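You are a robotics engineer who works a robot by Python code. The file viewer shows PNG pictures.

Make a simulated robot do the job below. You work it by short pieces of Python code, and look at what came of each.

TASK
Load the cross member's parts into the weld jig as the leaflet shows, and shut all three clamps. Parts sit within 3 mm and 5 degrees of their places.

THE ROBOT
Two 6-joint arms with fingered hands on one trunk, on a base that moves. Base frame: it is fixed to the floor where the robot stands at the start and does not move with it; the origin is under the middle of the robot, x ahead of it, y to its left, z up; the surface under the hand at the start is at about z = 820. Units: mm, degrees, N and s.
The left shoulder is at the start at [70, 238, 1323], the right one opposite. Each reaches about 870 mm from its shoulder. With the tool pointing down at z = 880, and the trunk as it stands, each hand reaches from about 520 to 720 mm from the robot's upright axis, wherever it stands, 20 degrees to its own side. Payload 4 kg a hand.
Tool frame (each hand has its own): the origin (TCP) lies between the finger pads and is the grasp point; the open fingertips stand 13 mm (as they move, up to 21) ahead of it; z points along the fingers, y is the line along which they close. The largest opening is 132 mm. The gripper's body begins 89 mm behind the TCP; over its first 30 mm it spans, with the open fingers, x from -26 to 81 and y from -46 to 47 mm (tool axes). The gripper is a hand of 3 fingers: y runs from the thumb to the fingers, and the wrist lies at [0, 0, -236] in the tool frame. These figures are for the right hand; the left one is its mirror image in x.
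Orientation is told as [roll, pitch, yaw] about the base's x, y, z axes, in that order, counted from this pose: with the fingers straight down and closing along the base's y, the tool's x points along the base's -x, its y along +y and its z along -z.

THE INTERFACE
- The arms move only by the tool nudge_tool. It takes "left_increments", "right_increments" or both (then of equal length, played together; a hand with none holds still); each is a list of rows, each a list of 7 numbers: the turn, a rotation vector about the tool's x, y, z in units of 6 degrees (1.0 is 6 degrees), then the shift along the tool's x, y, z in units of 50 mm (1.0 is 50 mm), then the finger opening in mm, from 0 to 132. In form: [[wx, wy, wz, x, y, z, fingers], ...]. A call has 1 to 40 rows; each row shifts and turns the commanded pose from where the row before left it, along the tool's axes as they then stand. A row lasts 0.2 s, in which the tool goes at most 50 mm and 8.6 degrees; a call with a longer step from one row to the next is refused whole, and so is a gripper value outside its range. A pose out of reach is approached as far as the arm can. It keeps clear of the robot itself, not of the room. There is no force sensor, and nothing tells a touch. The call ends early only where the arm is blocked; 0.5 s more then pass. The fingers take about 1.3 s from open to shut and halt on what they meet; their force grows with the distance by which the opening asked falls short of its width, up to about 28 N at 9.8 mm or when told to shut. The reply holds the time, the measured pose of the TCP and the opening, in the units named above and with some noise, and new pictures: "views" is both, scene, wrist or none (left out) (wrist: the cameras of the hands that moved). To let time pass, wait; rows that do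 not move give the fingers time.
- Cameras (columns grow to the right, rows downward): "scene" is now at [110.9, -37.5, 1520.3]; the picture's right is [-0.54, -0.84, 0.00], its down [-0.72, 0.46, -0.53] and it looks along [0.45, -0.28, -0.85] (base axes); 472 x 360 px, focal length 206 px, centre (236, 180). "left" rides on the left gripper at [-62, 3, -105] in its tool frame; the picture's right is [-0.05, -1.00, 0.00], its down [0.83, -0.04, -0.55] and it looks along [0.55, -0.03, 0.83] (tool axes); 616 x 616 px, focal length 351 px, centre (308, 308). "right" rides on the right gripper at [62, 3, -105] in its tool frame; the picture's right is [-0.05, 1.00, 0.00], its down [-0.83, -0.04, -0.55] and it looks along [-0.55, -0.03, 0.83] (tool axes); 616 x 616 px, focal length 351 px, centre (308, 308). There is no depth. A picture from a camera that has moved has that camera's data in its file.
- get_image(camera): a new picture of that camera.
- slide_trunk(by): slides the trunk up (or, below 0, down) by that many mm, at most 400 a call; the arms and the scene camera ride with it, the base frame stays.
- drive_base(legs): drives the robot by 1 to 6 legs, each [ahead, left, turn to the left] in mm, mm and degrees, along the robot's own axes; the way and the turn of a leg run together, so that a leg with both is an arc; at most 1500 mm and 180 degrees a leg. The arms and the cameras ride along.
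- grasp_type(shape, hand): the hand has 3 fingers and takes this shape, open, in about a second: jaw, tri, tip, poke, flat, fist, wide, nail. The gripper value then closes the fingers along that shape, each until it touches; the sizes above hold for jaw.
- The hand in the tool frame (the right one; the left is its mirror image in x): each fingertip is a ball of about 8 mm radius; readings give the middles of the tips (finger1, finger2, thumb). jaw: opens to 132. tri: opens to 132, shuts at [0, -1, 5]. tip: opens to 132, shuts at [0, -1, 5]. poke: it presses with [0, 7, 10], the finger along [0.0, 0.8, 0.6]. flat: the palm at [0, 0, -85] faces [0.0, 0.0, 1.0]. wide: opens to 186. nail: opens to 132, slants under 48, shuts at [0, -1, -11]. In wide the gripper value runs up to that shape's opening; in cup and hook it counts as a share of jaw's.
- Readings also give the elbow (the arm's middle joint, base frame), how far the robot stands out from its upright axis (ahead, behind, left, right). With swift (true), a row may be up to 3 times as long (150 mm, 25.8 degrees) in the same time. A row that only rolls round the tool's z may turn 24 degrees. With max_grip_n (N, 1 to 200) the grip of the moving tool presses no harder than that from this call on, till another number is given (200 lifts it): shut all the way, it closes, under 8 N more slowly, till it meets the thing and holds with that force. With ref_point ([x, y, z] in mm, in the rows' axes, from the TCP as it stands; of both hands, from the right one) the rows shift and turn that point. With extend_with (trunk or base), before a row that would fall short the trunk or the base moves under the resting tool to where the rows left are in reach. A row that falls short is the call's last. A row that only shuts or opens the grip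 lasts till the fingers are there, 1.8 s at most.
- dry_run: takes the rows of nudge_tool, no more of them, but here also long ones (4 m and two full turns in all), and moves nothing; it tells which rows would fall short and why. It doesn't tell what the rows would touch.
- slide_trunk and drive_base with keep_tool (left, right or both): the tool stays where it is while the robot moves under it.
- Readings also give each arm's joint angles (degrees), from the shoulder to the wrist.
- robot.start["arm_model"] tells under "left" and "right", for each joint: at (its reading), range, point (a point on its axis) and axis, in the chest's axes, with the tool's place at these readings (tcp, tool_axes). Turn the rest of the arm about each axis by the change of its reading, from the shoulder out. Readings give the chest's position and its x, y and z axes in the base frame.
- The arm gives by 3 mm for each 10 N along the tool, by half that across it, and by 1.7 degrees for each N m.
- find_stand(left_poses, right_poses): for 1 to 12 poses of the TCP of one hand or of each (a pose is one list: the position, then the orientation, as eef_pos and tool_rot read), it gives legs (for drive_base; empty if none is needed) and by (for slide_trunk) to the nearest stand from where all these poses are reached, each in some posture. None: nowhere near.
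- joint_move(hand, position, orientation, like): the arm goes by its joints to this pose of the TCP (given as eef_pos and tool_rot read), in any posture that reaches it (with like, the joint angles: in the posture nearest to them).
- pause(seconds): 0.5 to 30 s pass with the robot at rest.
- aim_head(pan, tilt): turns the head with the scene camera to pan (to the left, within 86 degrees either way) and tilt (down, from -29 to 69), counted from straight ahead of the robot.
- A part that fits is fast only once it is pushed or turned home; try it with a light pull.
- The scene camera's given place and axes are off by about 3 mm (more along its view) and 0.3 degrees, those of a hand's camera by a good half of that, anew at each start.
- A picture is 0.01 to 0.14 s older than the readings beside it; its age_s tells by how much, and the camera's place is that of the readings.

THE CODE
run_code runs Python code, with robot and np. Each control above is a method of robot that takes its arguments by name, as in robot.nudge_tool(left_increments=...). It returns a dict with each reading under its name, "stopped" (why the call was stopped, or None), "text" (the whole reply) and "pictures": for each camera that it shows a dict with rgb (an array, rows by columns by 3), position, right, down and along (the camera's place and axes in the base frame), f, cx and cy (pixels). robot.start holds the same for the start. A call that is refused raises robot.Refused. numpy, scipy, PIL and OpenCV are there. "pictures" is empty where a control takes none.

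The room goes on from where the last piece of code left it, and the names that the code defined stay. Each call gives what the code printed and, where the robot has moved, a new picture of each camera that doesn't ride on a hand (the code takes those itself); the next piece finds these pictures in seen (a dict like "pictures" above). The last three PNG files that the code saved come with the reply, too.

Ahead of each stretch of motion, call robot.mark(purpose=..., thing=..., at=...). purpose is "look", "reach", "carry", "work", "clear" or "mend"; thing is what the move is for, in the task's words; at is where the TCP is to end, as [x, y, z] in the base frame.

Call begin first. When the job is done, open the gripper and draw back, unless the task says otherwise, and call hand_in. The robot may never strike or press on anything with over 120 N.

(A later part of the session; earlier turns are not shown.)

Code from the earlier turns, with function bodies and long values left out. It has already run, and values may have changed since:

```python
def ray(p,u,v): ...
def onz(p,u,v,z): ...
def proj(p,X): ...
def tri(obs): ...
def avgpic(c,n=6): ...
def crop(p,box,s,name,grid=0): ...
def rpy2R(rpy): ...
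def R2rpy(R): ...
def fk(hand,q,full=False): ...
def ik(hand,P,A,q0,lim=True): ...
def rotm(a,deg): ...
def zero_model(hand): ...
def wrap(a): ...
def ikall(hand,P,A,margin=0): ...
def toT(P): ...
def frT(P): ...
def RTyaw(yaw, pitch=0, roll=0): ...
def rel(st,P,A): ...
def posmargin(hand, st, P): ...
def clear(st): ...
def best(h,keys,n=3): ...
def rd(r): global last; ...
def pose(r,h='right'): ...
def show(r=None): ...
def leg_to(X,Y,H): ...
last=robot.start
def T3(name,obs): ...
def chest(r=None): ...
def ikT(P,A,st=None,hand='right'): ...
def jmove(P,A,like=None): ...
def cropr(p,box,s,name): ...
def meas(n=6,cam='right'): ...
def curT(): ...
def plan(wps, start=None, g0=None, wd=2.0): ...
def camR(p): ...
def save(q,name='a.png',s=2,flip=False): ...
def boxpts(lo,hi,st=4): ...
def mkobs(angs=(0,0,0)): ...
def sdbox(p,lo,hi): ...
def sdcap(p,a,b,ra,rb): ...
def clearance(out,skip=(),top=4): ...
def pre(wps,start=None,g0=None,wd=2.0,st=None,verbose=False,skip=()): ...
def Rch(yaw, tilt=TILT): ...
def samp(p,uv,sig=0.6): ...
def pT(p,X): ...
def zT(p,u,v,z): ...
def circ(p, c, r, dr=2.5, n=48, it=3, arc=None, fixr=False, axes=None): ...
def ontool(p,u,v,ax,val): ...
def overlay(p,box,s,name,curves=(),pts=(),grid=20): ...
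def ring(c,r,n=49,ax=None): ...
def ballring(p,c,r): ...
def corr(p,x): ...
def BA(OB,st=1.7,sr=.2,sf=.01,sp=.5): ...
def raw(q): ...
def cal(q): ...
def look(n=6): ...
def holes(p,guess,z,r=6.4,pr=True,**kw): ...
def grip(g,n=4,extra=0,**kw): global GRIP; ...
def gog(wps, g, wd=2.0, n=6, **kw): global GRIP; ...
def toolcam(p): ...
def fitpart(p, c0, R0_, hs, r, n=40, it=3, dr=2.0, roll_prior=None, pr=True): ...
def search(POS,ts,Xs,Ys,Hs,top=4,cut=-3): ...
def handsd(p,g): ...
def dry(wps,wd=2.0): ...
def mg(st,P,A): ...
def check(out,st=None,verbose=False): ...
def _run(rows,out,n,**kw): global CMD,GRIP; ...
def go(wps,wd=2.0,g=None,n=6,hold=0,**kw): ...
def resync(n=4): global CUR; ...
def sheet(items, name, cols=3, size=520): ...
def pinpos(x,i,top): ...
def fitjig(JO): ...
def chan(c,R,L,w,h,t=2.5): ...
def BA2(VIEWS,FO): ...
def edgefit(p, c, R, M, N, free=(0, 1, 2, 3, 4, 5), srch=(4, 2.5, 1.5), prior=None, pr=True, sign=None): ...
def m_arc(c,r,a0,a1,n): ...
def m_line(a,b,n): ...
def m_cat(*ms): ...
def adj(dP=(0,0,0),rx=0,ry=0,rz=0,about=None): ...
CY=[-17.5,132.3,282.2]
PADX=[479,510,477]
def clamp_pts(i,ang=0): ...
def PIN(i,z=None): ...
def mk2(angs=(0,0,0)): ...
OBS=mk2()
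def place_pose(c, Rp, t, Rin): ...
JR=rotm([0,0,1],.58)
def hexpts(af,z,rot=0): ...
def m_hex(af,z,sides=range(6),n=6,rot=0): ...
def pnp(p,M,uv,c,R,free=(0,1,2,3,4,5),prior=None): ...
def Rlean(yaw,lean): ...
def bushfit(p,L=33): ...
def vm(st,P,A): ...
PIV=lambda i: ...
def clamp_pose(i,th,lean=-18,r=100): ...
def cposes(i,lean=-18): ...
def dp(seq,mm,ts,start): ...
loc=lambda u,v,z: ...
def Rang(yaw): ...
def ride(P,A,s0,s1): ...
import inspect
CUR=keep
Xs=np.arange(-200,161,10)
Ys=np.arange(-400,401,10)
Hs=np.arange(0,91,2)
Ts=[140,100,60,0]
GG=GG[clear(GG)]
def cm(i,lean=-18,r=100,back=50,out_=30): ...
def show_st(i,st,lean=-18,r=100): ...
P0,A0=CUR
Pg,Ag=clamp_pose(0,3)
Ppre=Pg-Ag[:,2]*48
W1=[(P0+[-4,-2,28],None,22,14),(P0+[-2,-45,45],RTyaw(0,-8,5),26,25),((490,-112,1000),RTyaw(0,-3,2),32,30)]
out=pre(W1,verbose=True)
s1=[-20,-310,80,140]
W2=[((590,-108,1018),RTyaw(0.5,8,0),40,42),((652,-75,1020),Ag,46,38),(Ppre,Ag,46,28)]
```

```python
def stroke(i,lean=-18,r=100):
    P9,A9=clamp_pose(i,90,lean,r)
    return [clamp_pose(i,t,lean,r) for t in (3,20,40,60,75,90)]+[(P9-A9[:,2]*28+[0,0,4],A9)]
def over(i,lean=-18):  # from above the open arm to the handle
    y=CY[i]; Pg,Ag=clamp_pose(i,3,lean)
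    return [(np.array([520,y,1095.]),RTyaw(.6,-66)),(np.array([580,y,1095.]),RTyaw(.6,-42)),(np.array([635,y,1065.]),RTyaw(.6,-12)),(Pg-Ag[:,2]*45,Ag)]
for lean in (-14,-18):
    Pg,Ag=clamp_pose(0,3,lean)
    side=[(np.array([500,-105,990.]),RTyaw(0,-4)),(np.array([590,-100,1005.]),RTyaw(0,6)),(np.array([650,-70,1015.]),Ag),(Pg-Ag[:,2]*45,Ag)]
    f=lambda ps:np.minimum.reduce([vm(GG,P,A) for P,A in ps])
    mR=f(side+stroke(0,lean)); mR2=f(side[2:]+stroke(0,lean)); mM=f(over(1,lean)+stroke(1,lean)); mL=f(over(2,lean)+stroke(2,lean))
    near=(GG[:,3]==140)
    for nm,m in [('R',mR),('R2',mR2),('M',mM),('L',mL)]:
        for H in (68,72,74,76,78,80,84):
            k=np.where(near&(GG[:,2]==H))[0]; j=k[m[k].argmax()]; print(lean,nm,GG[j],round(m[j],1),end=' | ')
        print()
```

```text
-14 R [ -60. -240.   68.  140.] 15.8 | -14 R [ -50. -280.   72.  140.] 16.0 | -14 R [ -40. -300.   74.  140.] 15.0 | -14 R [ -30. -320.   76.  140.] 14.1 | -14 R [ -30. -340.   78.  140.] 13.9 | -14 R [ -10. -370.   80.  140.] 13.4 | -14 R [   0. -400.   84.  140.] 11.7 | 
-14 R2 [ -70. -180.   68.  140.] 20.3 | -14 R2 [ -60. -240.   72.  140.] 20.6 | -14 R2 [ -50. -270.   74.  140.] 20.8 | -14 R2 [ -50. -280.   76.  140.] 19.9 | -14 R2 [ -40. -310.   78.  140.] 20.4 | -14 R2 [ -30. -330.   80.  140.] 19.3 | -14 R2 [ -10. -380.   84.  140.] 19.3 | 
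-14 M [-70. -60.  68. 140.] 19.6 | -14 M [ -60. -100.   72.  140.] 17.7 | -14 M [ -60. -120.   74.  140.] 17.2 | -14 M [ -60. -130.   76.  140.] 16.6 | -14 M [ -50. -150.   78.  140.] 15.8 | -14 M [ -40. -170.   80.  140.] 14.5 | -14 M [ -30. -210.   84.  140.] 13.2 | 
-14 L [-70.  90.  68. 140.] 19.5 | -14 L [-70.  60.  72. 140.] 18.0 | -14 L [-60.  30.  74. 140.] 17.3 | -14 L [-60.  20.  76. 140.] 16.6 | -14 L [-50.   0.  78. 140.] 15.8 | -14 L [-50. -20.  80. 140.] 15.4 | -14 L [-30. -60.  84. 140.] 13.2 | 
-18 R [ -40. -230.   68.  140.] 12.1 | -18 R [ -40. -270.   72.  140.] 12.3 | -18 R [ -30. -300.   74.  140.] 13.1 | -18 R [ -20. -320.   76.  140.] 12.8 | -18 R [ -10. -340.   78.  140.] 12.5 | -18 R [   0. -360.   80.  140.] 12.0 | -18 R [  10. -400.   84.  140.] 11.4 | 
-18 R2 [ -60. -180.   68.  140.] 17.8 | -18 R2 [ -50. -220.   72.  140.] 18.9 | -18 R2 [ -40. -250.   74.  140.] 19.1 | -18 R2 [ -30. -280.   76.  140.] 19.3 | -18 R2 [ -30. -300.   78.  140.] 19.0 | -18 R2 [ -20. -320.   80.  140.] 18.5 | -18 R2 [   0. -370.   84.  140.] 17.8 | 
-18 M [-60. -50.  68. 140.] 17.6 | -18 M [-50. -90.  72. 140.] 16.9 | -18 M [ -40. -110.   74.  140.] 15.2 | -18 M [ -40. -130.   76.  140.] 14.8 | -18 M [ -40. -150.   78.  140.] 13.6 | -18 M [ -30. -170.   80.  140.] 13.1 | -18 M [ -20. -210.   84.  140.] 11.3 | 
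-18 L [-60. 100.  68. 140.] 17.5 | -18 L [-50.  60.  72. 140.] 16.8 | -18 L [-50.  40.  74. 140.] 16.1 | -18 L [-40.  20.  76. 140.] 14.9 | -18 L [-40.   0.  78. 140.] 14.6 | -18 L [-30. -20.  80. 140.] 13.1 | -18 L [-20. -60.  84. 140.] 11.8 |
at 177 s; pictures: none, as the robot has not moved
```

```python
s1=[-22,-318,76,140]
W1=[(P0+[-4,-2,28],None,22,14),(P0+[0,-45,43],RTyaw(0,-8,5),26,25),((500,-108,992),RTyaw(0,-3,2),32,32),((570,-106,1002),RTyaw(0,5,0),38,36)]
out=pre(W1); print(check([out[-1]],s1))
Pg,Ag=clamp_pose(0,3,-16); Ppre=Pg-Ag[:,2]*45
W2=[((645,-75,1014),Ag,46,36),(Ppre,Ag,46,28)]
out2=pre(W2,start=out[-1][:2],g0=38,st=s1,verbose=True)
p=go(W1); save(p)
```

```text
rows 10 min margin 14 at row 9 q=[10.0, 36.0, 0.0, 88.0, 40.0, -101.0, -26.0] [(('angR', 'fing'), (8.6, 0)), (('clampR', 'fing'), (9.6, 4)), (('clampR', 'palm'), (14.7, 0)), (('long', 'fing'), (23.5, 0))]
('rows 1 min margin 43 at row 0 q=[-20.0, 70.0, 0.0, 95.0, 74.0, -72.0, -11.0]', np.float64(42.861063779007665))
[ 577. -103. 1003.] [-0.  6.  0.] [-18.  68.   0.  92.  74. -74. -14.] 41
[ 598.  -95. 1006.] [-0.  8.  0.] [-10.  64.   0.  85.  73. -80. -21.] 35
[ 626.  -81. 1011.] [-0. 11.  0.] [  2.  59.   0.  73.  69. -88. -30.] 27
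[ 644.  -63. 1013.] [-0. 13.  1.] [ 13.  53.   0.  62.  62. -94. -37.] 21
[ 652.  -40. 1012.] [ 0. 13.  1.] [ 22.  49.   0.  54.  54. -96. -41.] 19
[ 655.  -22. 1010.] [ 0. 13.  1.] [ 28.  46.   0.  48.  49. -96. -43.] 19
[ 656.  -16. 1010.] [ 0. 13.  1.] [ 30.  45.   0.  46.  47. -96. -44.] 19
rows 7 min margin 19 at row 5 q=[28.0, 46.0, 0.0, 48.0, 49.0, -96.0, -43.0] [(('clampR', 'fing'), (21.1, 4)), (('postR', 'fing'), (45.1, 0)), (('clampR', 'palm'), (52.7, 0)), (('clampR', 'cam'), (68.0, 1))]
rows 10 min margin 14 at row 9 q=[10.0, 36.0, 0.0, 88.0, 40.0, -101.0, -26.0] [(('angR', 'fing'), (8.6, 0)), (('clampR', 'fing'), (9.6, 4)), (('clampR', 'palm'), (14.7, 0))]
t 180.0 stopped None | T pos [ 569.4 -105.2  999.7] rpyT [-0.1  5.1 -0.1] w 38.5 q [10.1, 35.7, 0.0, 88.7, 40.3, -101.3, -26.0] | base [ -11. -325.] 63.6 chest z 1462.0
  cam-derived [ 570.3 -105.  1000.4] [-0.07  5.29 -0.14] err [ 0.3  1.  -1.6] reading err [-0.6  0.8 -2.3] [-0.07  0.29 -0.13]
at 180 s; pictures: scene, a.png
```

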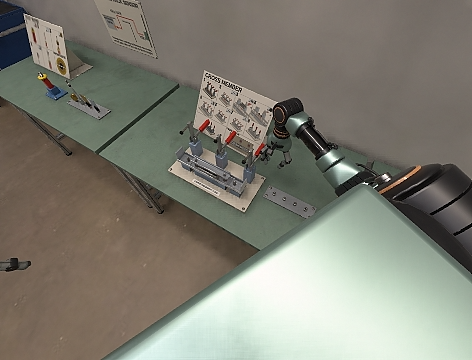

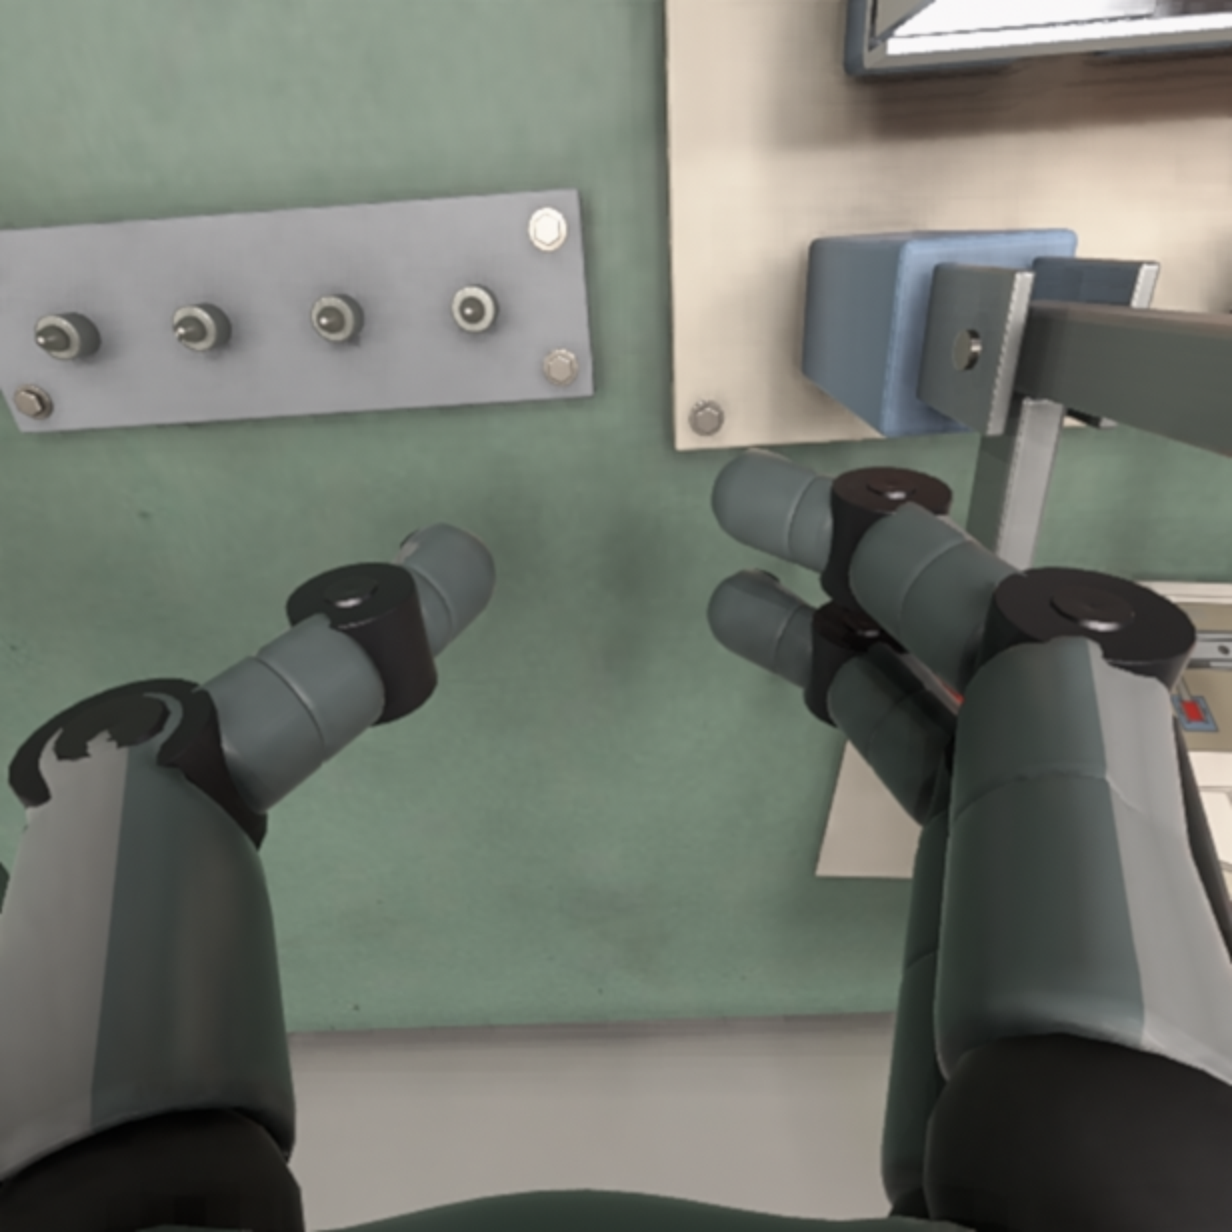

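```python
pA=p
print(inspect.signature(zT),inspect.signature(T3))
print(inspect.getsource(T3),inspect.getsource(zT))
print(pT(p,np.array([PIV(0)+[0,dy,0] for dy in (-20,-17,-14,-12,0)])))
crop(p,(390,100,616,290),5,'a.png',grid=10)
robot.mark(purpose='reach',thing='right clamp handle',at=frT(Pg).tolist())
l=leg_to(*s1[:3]); print(l)
r=rd(robot.drive_base(legs=[l],keep_tool='right')); show(); p=resync(6); pB=p; print(CUR[0],R2rpy(CUR[1])); crop(p,(390,100,616,290),5,'b.png',grid=10)
print(pT(p,np.array([PIV(0)+[0,dy,0] for dy in (-20,-17,-14,-12,0)])))
```

```text
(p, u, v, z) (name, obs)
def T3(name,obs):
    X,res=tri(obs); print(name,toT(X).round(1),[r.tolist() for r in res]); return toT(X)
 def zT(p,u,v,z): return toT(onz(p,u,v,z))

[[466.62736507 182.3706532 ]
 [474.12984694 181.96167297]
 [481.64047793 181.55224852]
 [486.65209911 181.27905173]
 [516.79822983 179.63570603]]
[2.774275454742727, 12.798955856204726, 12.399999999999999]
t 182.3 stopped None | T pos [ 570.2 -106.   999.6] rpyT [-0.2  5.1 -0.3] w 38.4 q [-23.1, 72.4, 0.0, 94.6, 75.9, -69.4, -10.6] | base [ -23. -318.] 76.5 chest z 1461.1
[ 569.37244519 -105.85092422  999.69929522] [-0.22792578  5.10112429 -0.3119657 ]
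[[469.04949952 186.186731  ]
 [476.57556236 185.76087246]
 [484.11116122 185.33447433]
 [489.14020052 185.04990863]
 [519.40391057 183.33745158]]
at 182 s; pictures: scene, a.png, b.png
```

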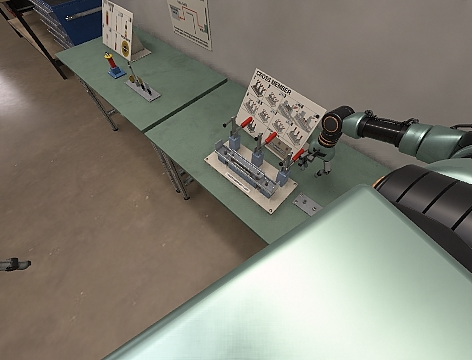

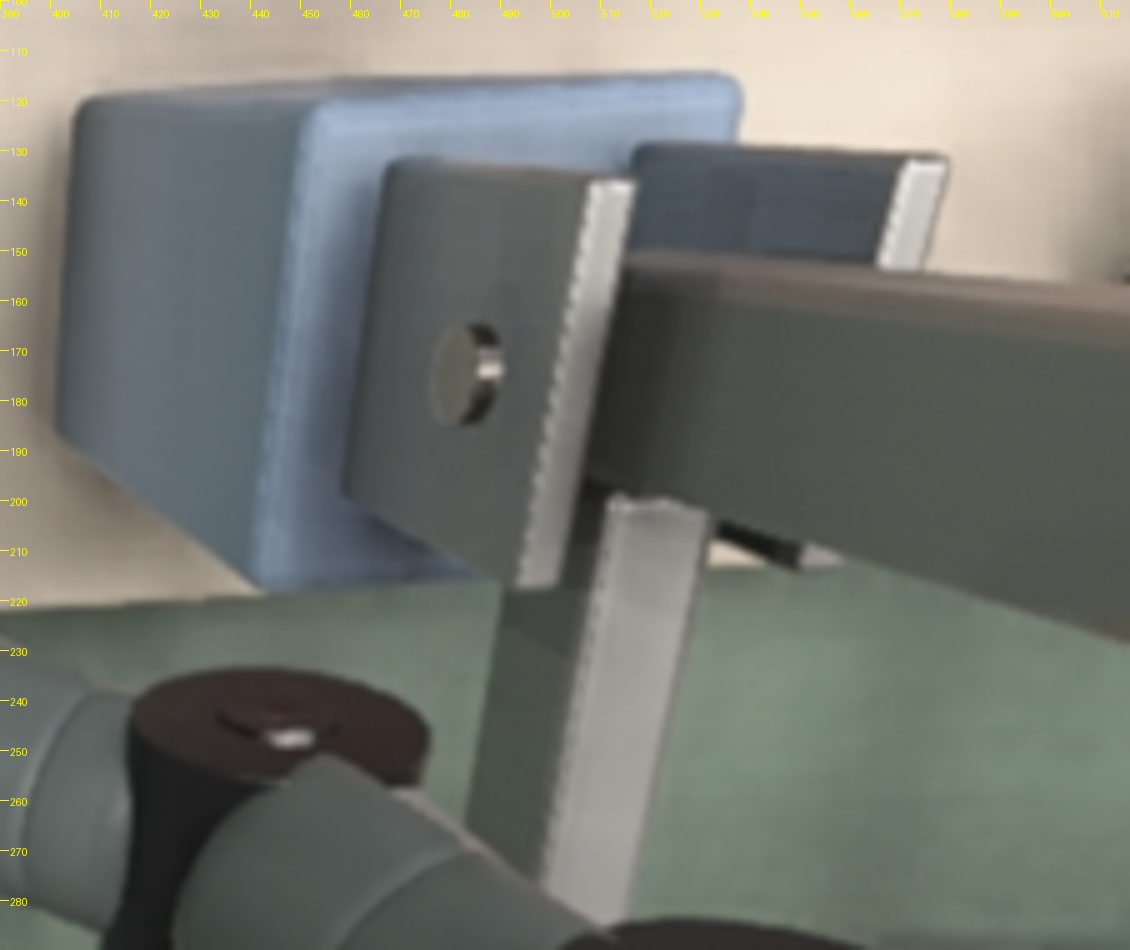

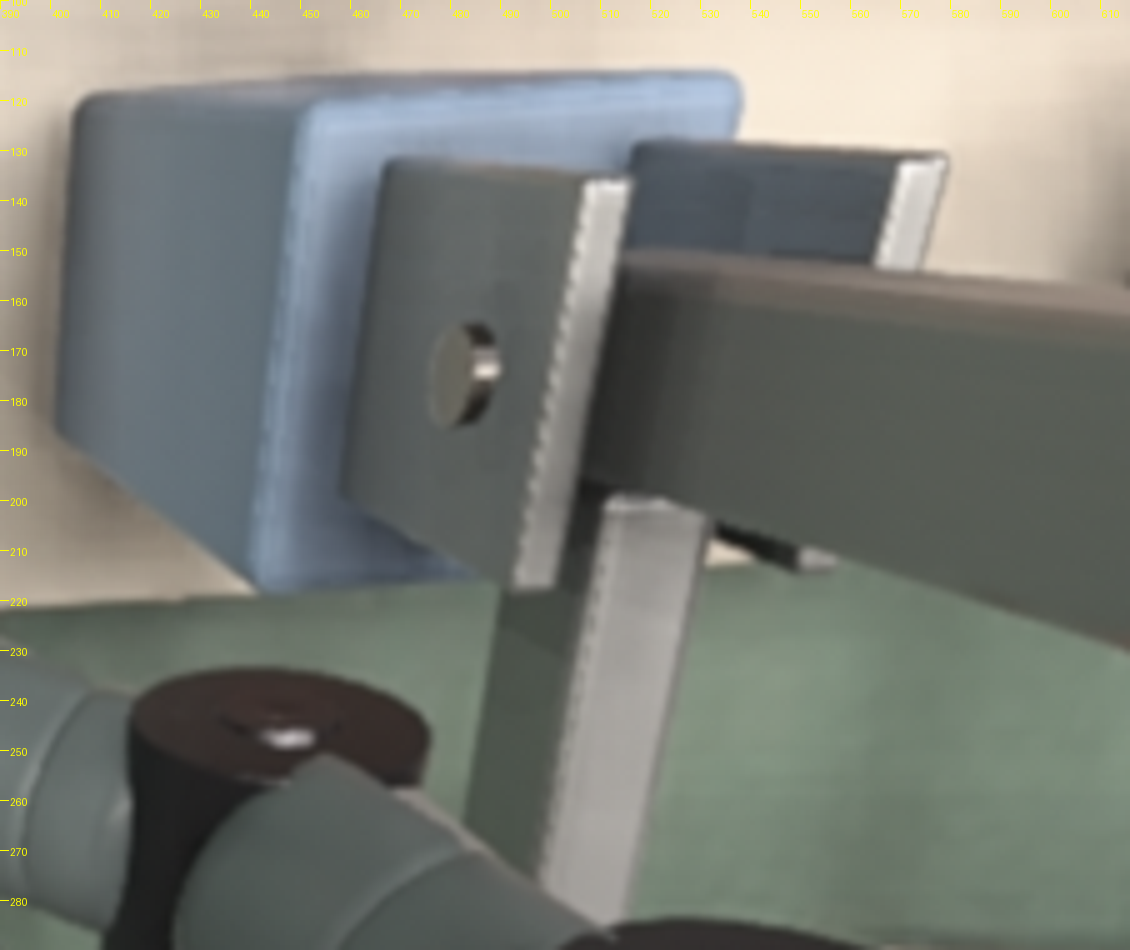

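```python
p=go([((643,-75,1016),Ag,46,36),(Ppre+[-2,0,0],Ag,46,28)]); pC=p; save(p)
```

```text
rows 7 min margin 19 at row 5 q=[26.0, 47.0, 0.0, 50.0, 51.0, -96.0, -42.0] [(('clampR', 'fing'), (21.9, 4)), (('postR', 'fing'), (43.9, 0)), (('clampR', 'palm'), (50.8, 0))]
t 184.0 stopped None | T pos [ 654.8  -15.5 1010.6] rpyT [-0.3 13.2  0.8] w 45.7 q [28.0, 46.6, 0.0, 48.1, 49.4, -96.0, -43.3] | base [ -23. -318.] 76.4 chest z 1462.3
  cam-derived [ 654.7  -16.9 1011.2] [-0.43 13.14  0.75] err [ 0.7 -0.5  1.1] reading err [0.8 0.8 0.5] [-0.42  0.14  0.26]
at 184 s; pictures: scene, a.png
```

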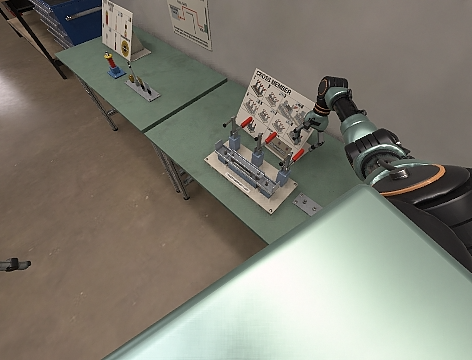

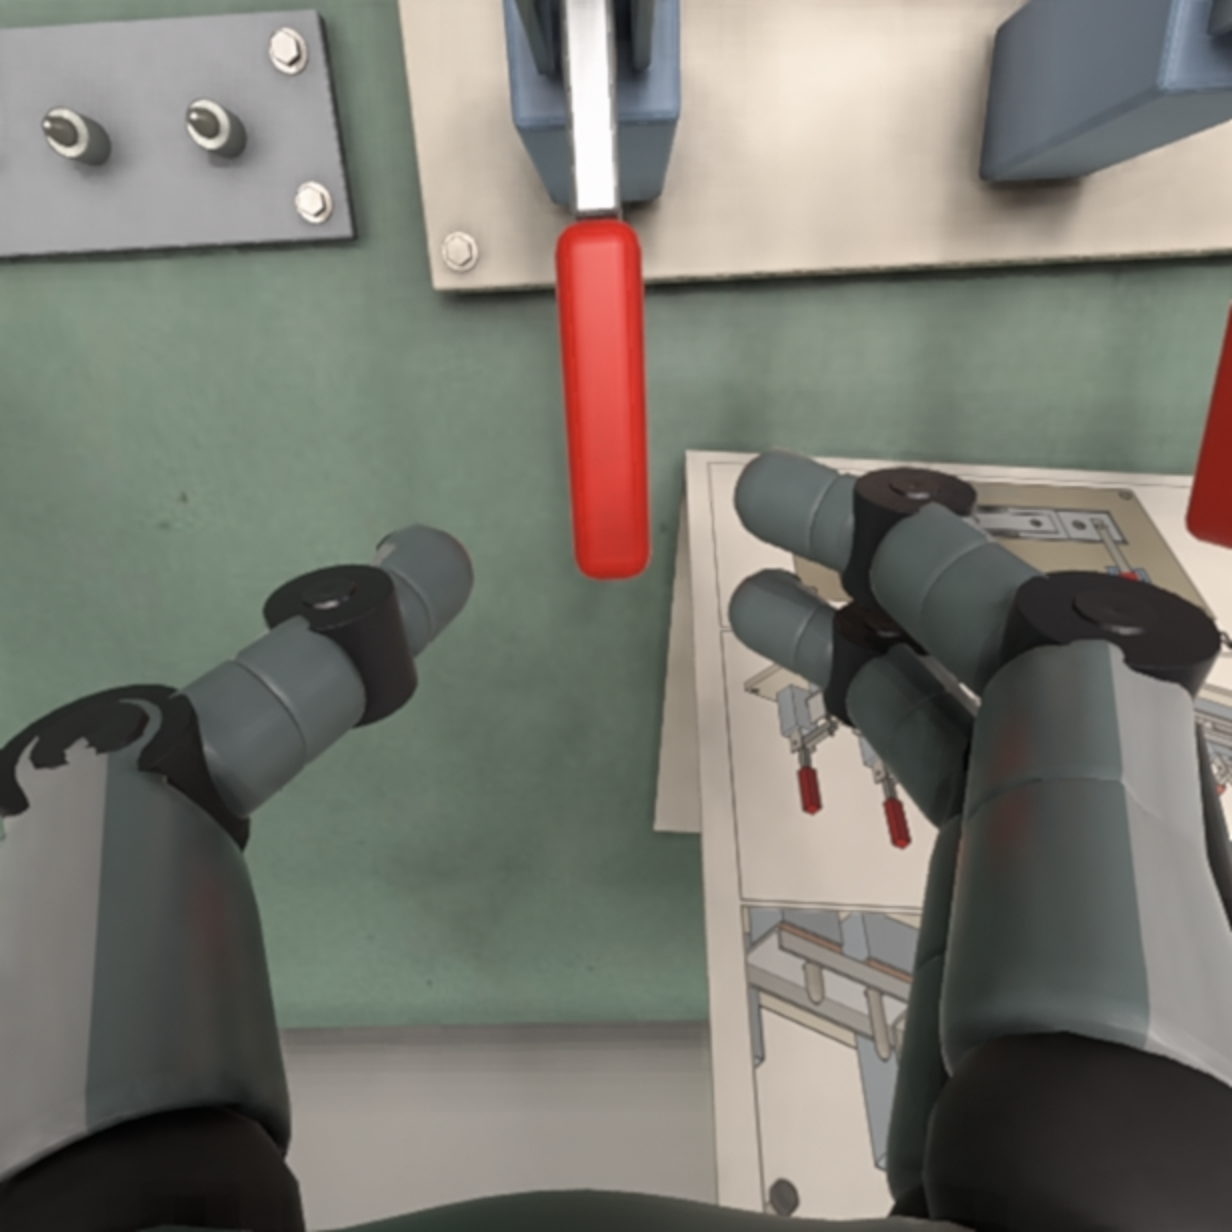

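```python
def onY(p,u,v,Y):
    o=toT(p['position']); d=zT(p,u,v,900)-o; return o+d*(Y-o[1])/d[1]
crop(pC,(240,0,360,130),8,'a.png',grid=10)
for z in (968,972,976):
    print(z,[zT(pC,u,v,z).round(1).tolist() for u,v in [(283,2),(305.5,2),(288.5,104),(310,104),(279,130),(320,130),(287,278),(325,278),(299,110),(306,289)]])
for q in (pA,pB):
    print('bar near edge',[onY(q,u,v,-21.5).round(1).tolist() for u,v in [(511.5,201),(498.5,278)]],'far',[onY(q,u,v,-13.5).round(1).tolist() for u,v in [(531.5,203),(516,280)]],'low',[onY(q,u,v,-21.5).round(1).tolist() for u,v in [(490,220),(483.5,262)]])
    print('pivot',[onY(q,481,174.7,Y).round(1).tolist() for Y in (-34,-32,-30)],'cheek top',[onY(q,u,v,-29.5).round(1).tolist() for u,v in [(507.5,135.5),(492.5,218)]])
```

```text
968 [[560.0, -21.2, 968.0], [560.3, -13.1, 968.0], [592.5, -21.0, 968.0], [592.8, -12.5, 968.0], [601.6, -25.4, 968.0], [602.2, -8.8, 968.0], [663.8, -25.6, 968.0], [664.4, -7.9, 968.0], [594.8, -16.9, 968.0], [669.5, -16.9, 968.0]]
972 [[561.5, -21.0, 972.0], [561.8, -13.0, 972.0], [593.2, -20.8, 972.0], [593.5, -12.5, 972.0], [602.1, -25.0, 972.0], [602.7, -8.8, 972.0], [662.7, -25.3, 972.0], [663.2, -8.0, 972.0], [595.4, -16.8, 972.0], [668.2, -16.8, 972.0]]
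976 [[563.0, -20.8, 976.0], [563.3, -13.0, 976.0], [593.9, -20.6, 976.0], [594.2, -12.5, 976.0], [602.5, -24.7, 976.0], [603.1, -8.9, 976.0], [661.6, -24.9, 976.0], [662.1, -8.1, 976.0], [596.0, -16.7, 976.0], [667.0, -16.7, 976.0]]
bar near edge [[552.8, -21.5, 967.8], [584.7, -21.5, 970.7]] far [[554.0, -13.5, 967.9], [586.2, -13.5, 970.3]] low [[564.0, -21.5, 953.8], [583.2, -21.5, 955.4]]
pivot [[542.8, -34.0, 964.9], [543.4, -32.0, 960.5], [544.1, -30.0, 956.1]] cheek top [[529.0, -29.5, 970.5], [558.2, -29.5, 971.4]]
bar near edge [[551.8, -21.5, 965.3], [584.1, -21.5, 968.2]] far [[553.0, -13.5, 965.6], [585.6, -13.5, 967.9]] low [[563.2, -21.5, 951.1], [582.7, -21.5, 952.6]]
pivot [[541.7, -34.0, 962.2], [542.4, -32.0, 957.7], [543.1, -30.0, 953.3]] cheek top [[527.7, -29.5, 968.0], [557.3, -29.5, 968.8]]
at 184 s; pictures: a.png
```

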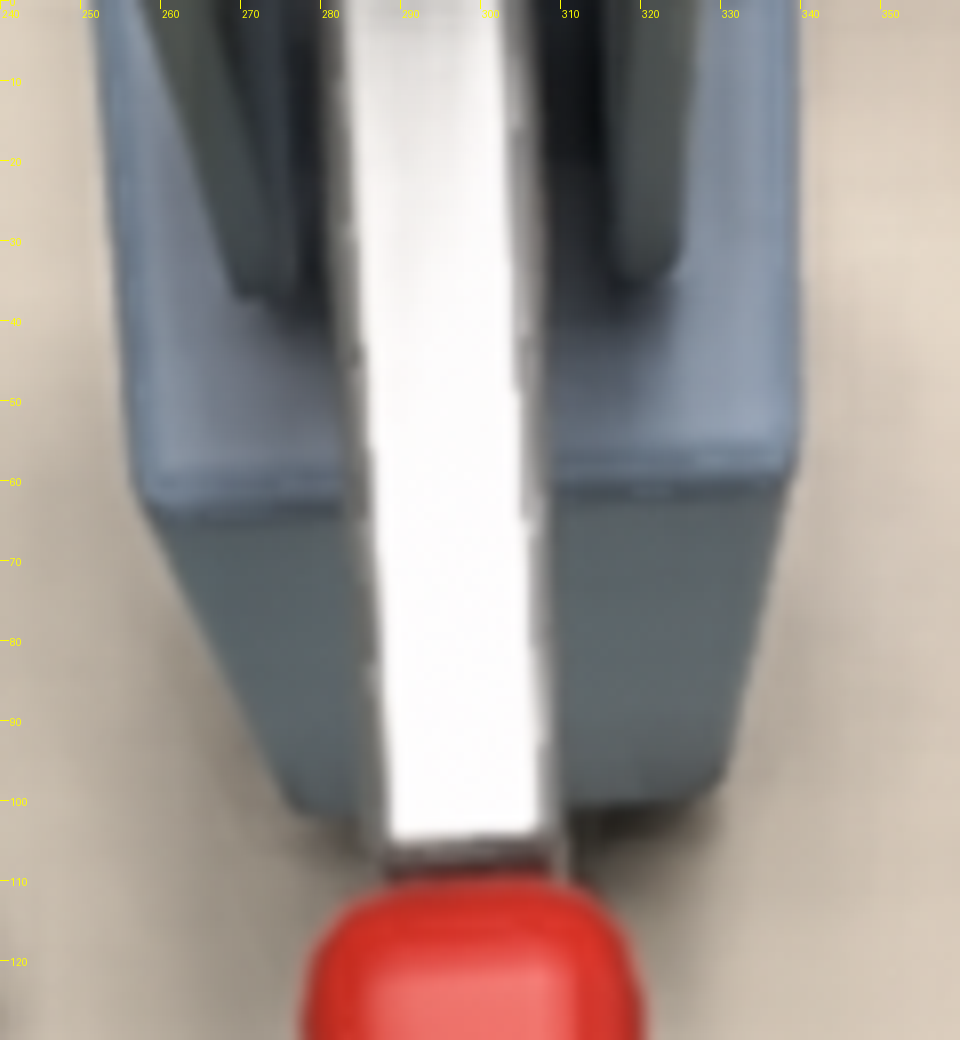

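```python
PV={0:np.array([543.0,-17.6,959.5])}
for i in (1,2): PV[i]=PV[0]+JR@[0,150.*i,0]
def cp(i,th,lean=-16,r=102,h=1.):
    D=JR@rotm([0,1,0],-th); return PV[i]+D@[r,0,h],D@Rlean(0,lean)
Pg,Ag=cp(0,5); print(Pg,R2rpy(Ag))
p=go([(Pg-Ag[:,2]*12,Ag,40,20),(Pg,Ag,34,9)]); save(p)
print(pT(p,np.array([PV[0]+JR@rotm([0,1,0],-5)@[r,0,9] for r in (53,102,125)]))*2)
```

```text
[644.51950172 -16.57229215 969.38608046] [-4.96961669e-17  1.10000000e+01  5.80000000e-01]
rows 5 min margin 20 at row 0 q=[28.0, 46.0, 0.0, 48.0, 49.0, -95.0, -43.0] [(('clampR', 'fing'), (8.2, 4)), (('clampR', 'cam'), (31.7, 4)), (('postR', 'fing'), (61.6, 4))]
t 185.9 stopped None | T pos [644.9 -16.8 970.1] rpyT [ 0.2 11.   0.5] w 33.7 q [24.5, 44.0, 0.0, 48.4, 47.8, -90.0, -42.4] | base [ -23. -318.] 76.4 chest z 1462.3
  cam-derived [645.9 -17.5 970.2] [-0.02 10.84  0.45] err [ 1.4 -1.   0.8] reading err [ 0.4 -0.2  0.7] [-0.02 -0.16 -0.13]
[[589.53795172 233.61452938]
 [608.79523248 573.63965107]
 [616.17525164 703.948387  ]]
at 186 s; pictures: scene, a.png
```

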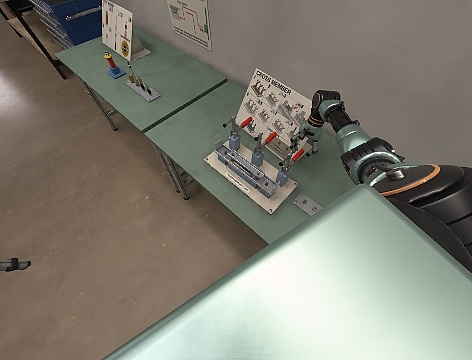

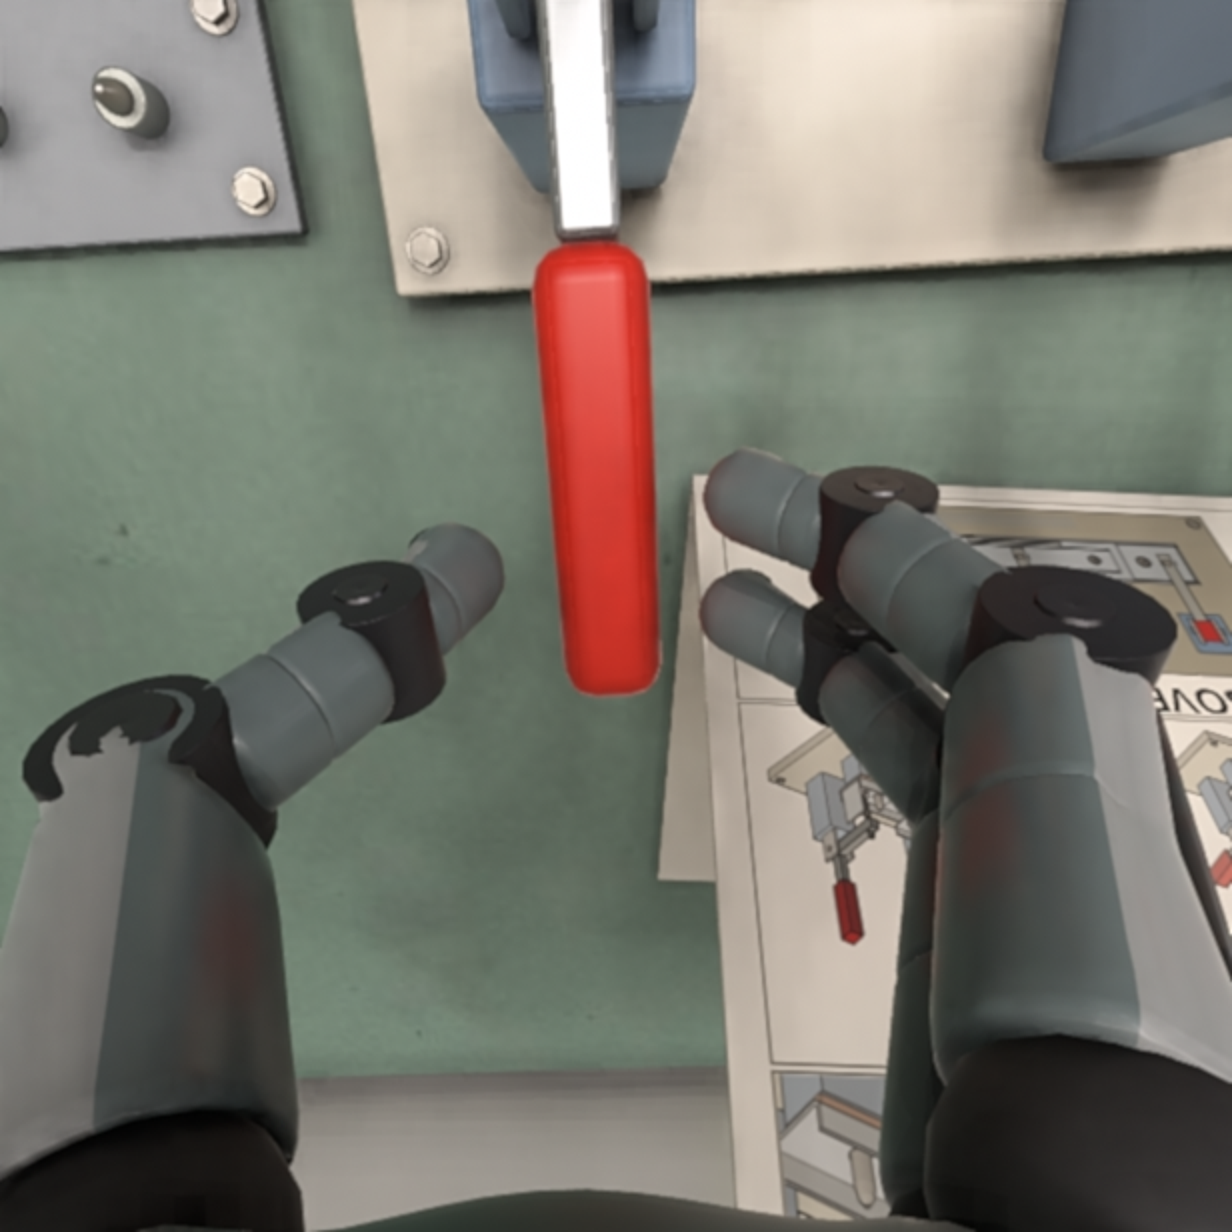

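```python
pD=p
def redw(q,v):
    row=q['rgb'][int(v)].astype(float); m=(row[:,0]-row[:,1])[240:370]; k=np.where(m>m.max()*.45)[0]; return k[0]+240,k[-1]+241
for z in (968,972,976,980):
    o=[]
    for q,vs in ((pC,(135,270)),(pD,(155,325))):
        for v in vs:
            a,b=redw(q,v); A_,B_=zT(q,a,v,z),zT(q,b,v,z); o.append((round(A_[0]),round(B_[1]-A_[1],1),round((B_[1]+A_[1])/2,1)))
    print(z,o,'front',zT(pC,299,110,z)[0].round(1),zT(pD,295,120,z)[0].round(1),'end',zT(pC,306,289,z)[0].round(1),zT(pD,306.5,347.5,z)[0].round(1))
```

```text
968 [(603, np.float64(17.5), np.float64(-17.1)), (660, np.float64(17.6), np.float64(-16.6)), (604, np.float64(17.0), np.float64(-17.5)), (662, np.float64(16.9), np.float64(-17.0))] front 594.8 595.3 end 669.5 671.3
972 [(604, np.float64(17.1), np.float64(-17.0)), (659, np.float64(17.2), np.float64(-16.5)), (604, np.float64(16.4), np.float64(-17.3)), (660, np.float64(16.3), np.float64(-16.8))] front 595.4 595.7 end 668.2 669.1
976 [(604, np.float64(16.6), np.float64(-16.9)), (658, np.float64(16.7), np.float64(-16.4)), (604, np.float64(15.8), np.float64(-17.2)), (658, np.float64(15.7), np.float64(-16.7))] front 596.0 596.1 end 667.0 666.8
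980 [(605, np.float64(16.2), np.float64(-16.8)), (657, np.float64(16.3), np.float64(-16.2)), (605, np.float64(15.2), np.float64(-17.0)), (656, np.float64(15.1), np.float64(-16.6))] front 596.6 596.4 end 665.7 664.6
at 186 s; pictures: none, as the robot has not moved
```

```python
robot.mark(purpose='work',thing='shut the right clamp',at=frT(cp(0,90)[0]).tolist())
keep=CUR; p=_run([[0,0,0,0,0,0,0]],None,4); CUR=keep; pE=p
for k in ('clampR',): OBS.pop(k,None)
W=[(*cp(0,t),0,15) for t in np.linspace(5,68,10)[1:]]
out=pre(W,verbose=True); save(p)
```

```text
t 187.2 stopped None | T pos [643.5 -14.5 969.2] rpyT [ 0.2 11.   0.5] w 12.6 q [24.5, 44.0, 0.0, 48.4, 47.8, -89.9, -42.4] | base [ -23. -318.] 76.4 chest z 1462.3
[644. -17. 972.] [0. 9. 1.] [ 23.  44.   0.  51.  47. -90. -41.] 25
[643. -17. 979.] [0. 5. 1.] [ 18.  45.   0.  59.  47. -89. -36.] 26
[640. -17. 989.] [ 0. -0.  1.] [ 13.  47.   0.  69.  45. -88. -29.] 27
[637. -17. 999.] [ 0. -6.  1.] [  9.  47.   0.  77.  41. -88. -23.] 27
[ 632.  -17. 1008.] [  0. -12.   1.] [  6.  48.   0.  84.  36. -88. -18.] 27
[ 627.  -17. 1017.] [  0. -18.   1.] [  3.  47.   0.  90.  30. -89. -14.] 26
[ 621.  -17. 1025.] [ -0. -23.   1.] [  1.  45.   0.  96.  22. -90. -11.] 25
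[ 614.  -17. 1032.] [  0. -29.   1.] [ -1.  42.   0. 100.  14. -92. -10.] 23
[ 606.  -17. 1039.] [ -0. -35.   1.] [ -2.  38.   0. 103.   4. -93. -10.] 22
[ 598.  -17. 1045.] [ -0. -41.   1.] [ -3.  34.   0. 106.  -6. -94. -11.] 21
[ 589.  -17. 1050.] [ -0. -46.   1.] [ -4.  28.   0. 107. -17. -93. -12.] 22
[ 583.  -17. 1053.] [  0. -51.   1.] [ -5.  24.   0. 108. -25. -92. -13.] 23
[ 580.  -17. 1054.] [  0. -52.   1.] [ -5.  23.   0. 108. -28. -91. -13.] 24
rows 13 min margin 21 at row 9 q=[-3.0, 34.0, 0.0, 106.0, -6.0, -94.0, -11.0] [(('postR', 'fing'), (59.9, 7)), (('leaflet', 'fing'), (70.1, 0)), (('angR', 'cam'), (92.9, 12)), (('leaflet', 'palm'), (93.4, 0))]
at 187 s; pictures: scene, a.png
```

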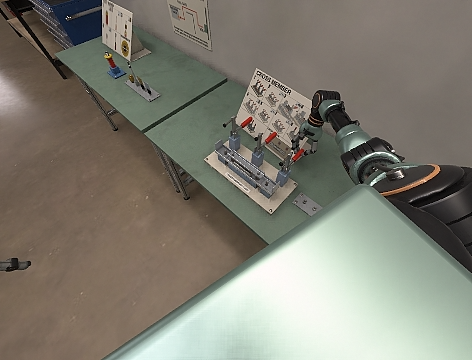

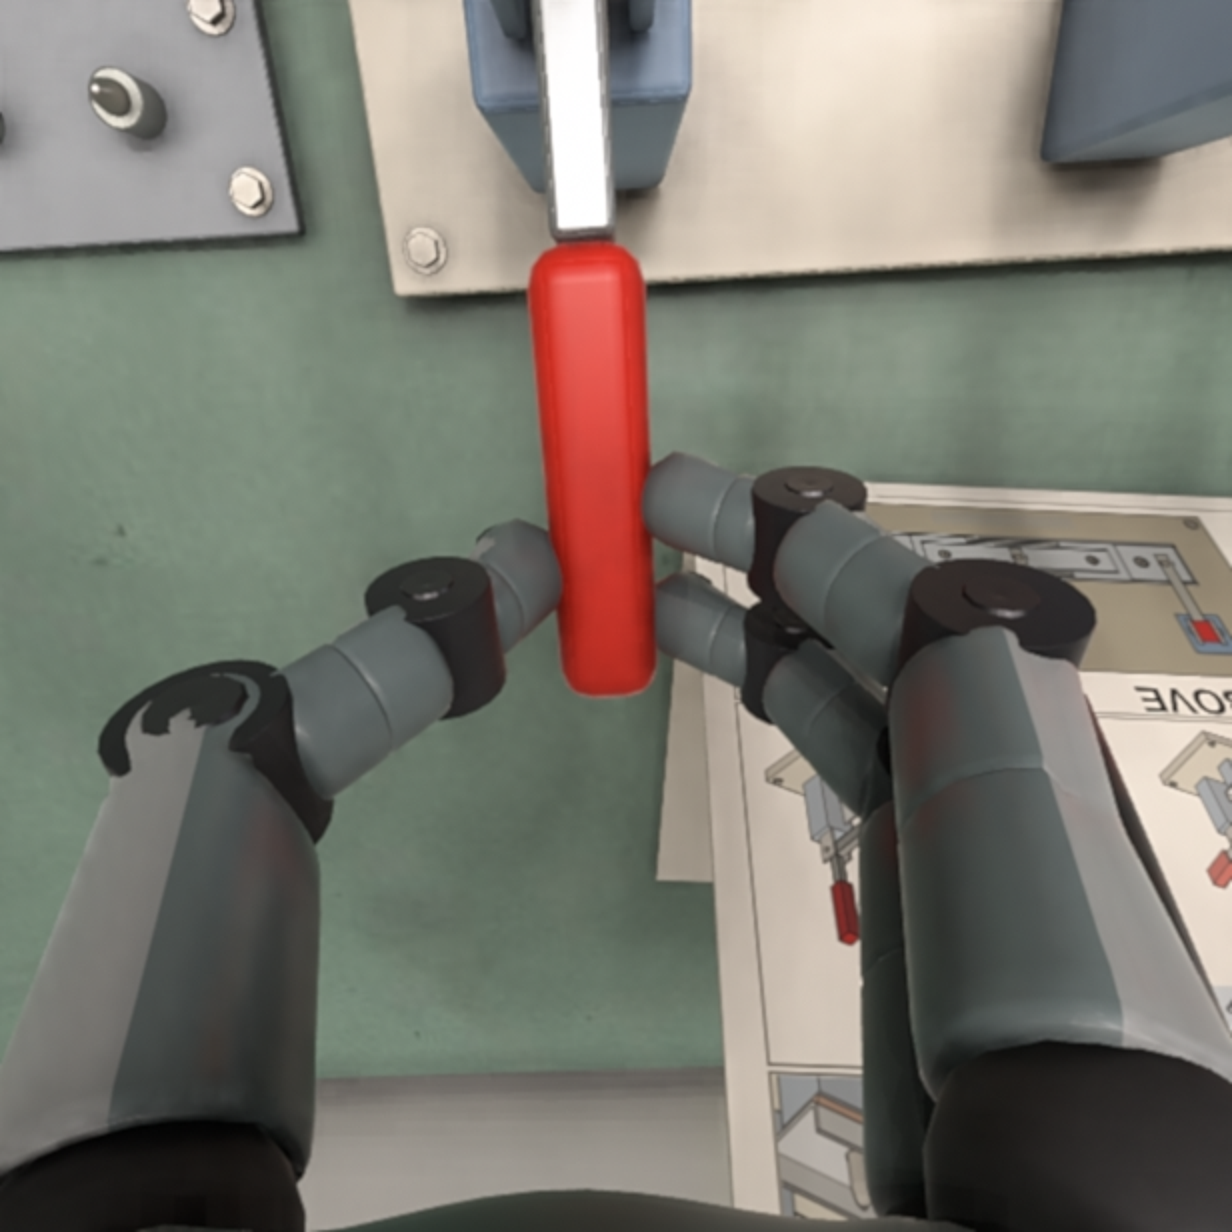

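```python
p=go([(*cp(0,t),0,13) for t in (11,17,22)]); save(p)
sc=avgpic('scene'); crop(sc,(240,90,360,210),8,'b.png')
```

```text
rows 6 min margin 25 at row 0 q=[24.0, 44.0, 0.0, 50.0, 47.0, -90.0, -41.0] [(('postR', 'fing'), (61.9, 0)), (('leaflet', 'fing'), (69.7, 0)), (('leaflet', 'palm'), (92.4, 0))]
t 188.7 stopped None | T pos [636.3 -14.  999.4] rpyT [ 0.4 -6.1  0.4] w 13.4 q [8.3, 48.0, 0.0, 78.0, 42.0, -87.5, -22.9] | base [ -23. -318.] 76.4 chest z 1462.3
  cam-derived [636.2 -16.3 998.3] [ 0.36 -6.02  0.37] err [-1.   0.4 -0.3] reading err [-0.9  2.6  0.8] [ 0.36 -0.02 -0.17]
at 189 s; pictures: scene, a.png, b.png
```

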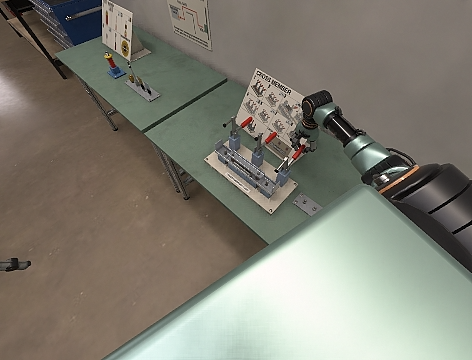

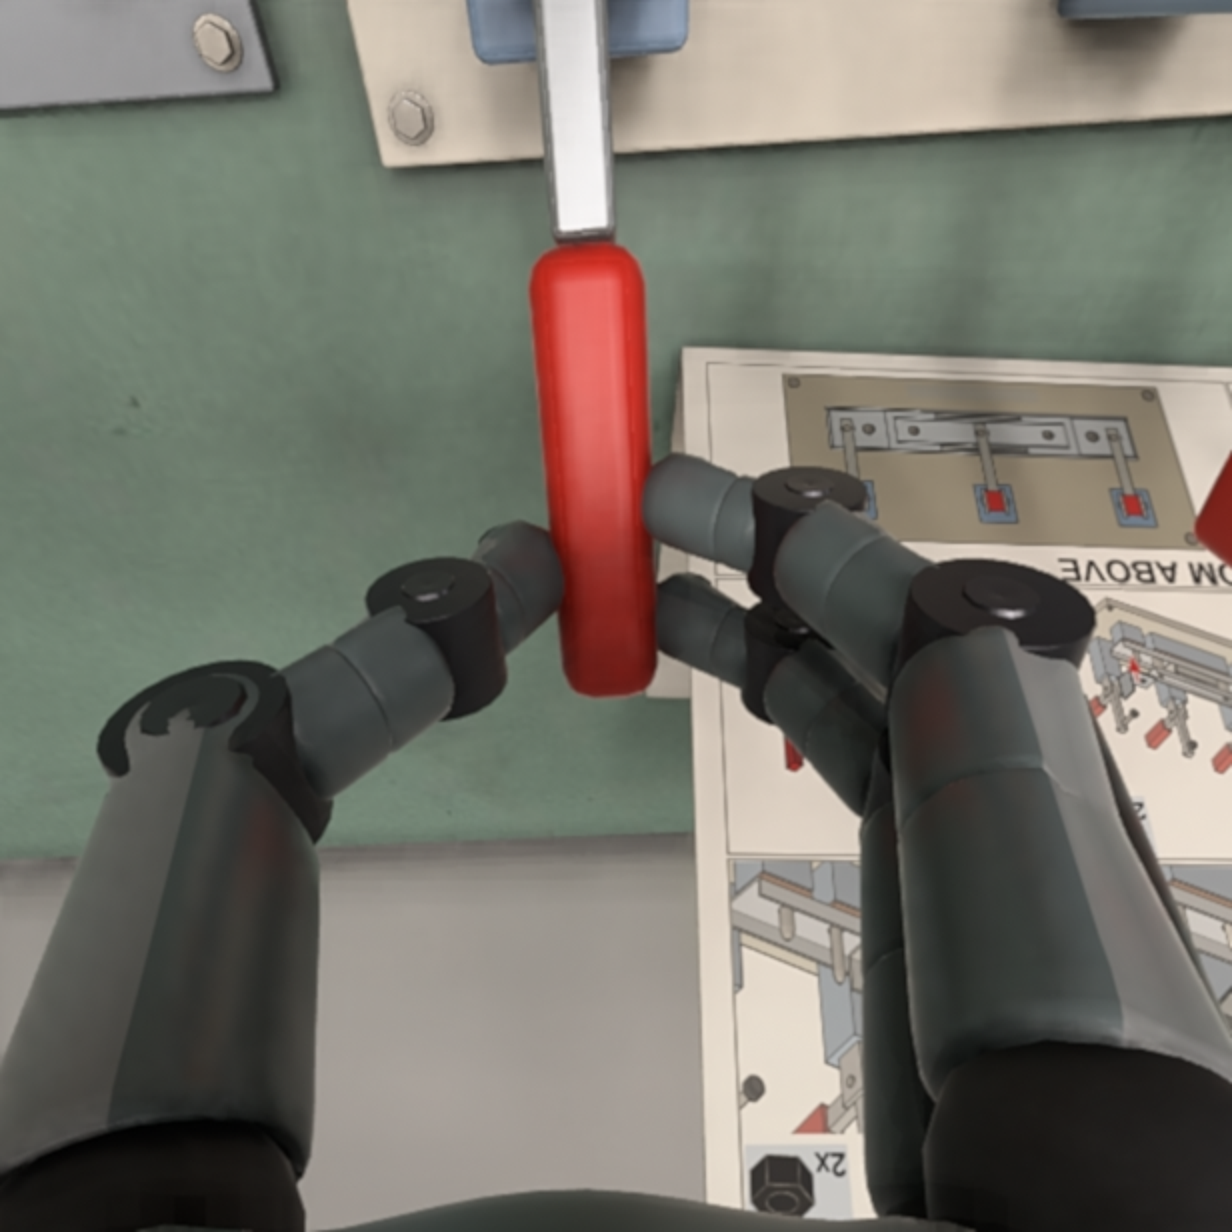

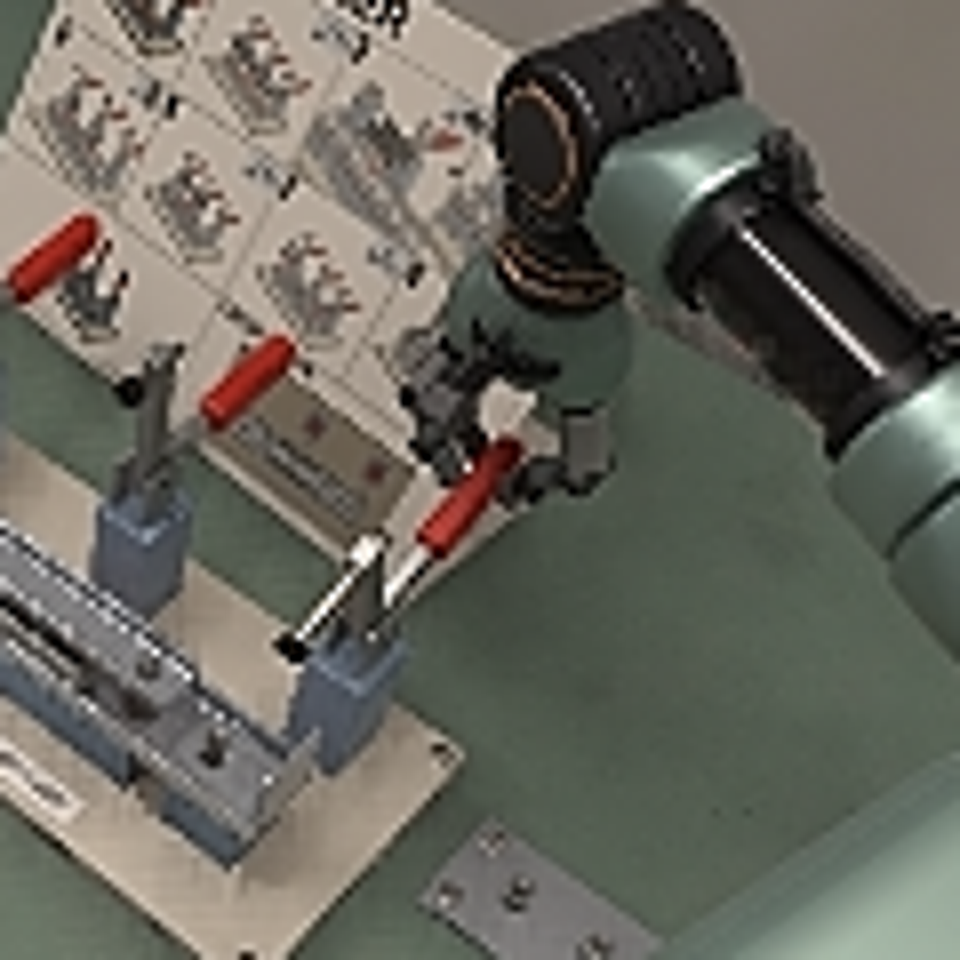

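```python
def cpt(i,th,v): return PV[i]+JR@rotm([0,1,0],-th)@np.array(v,float)
print(pT(sc,np.array([cpt(0,22,(0,0,90)),cpt(0,22,(-58,0,83)),cpt(0,5,(0,0,90)),cpt(0,5,(-58,0,83))]))*8-[1920,720])
p=go([(*cp(0,t),0,17) for t in np.linspace(22,80,9)[1:]]); save(p)
sc=avgpic('scene'); crop(sc,(240,110,360,230),8,'b.png')
```

```text
[[352.94918153 551.85165736]
 [276.81182045 651.0301045 ]
 [388.04230029 512.18537135]
 [310.56429674 598.34253379]]
rows 11 min margin 21 at row 5 q=[-3.0, 36.0, 0.0, 105.0, -2.0, -94.0, -10.0] [(('postR', 'fing'), (59.9, 4)), (('angR', 'cam'), (73.2, 10)), (('cap', 'cam'), (87.5, 10))]
t 191.2 stopped None | T pos [ 558.3  -17.2 1057.8] rpyT [ -0.4 -63.5   1.2] w 13.4 q [-7.7, 11.7, 0.0, 106.5, -50.4, -84.0, -12.6] | base [ -23. -318.] 76.4 chest z 1461.0
  cam-derived [ 559.4  -17.  1056.4] [ -0.22 -63.56   0.87] err [-0.3  0.5 -3.7] reading err [-1.5  0.2 -2.3] [-0.1   0.44  0.1 ]
at 191 s; pictures: scene, a.png, b.png
```

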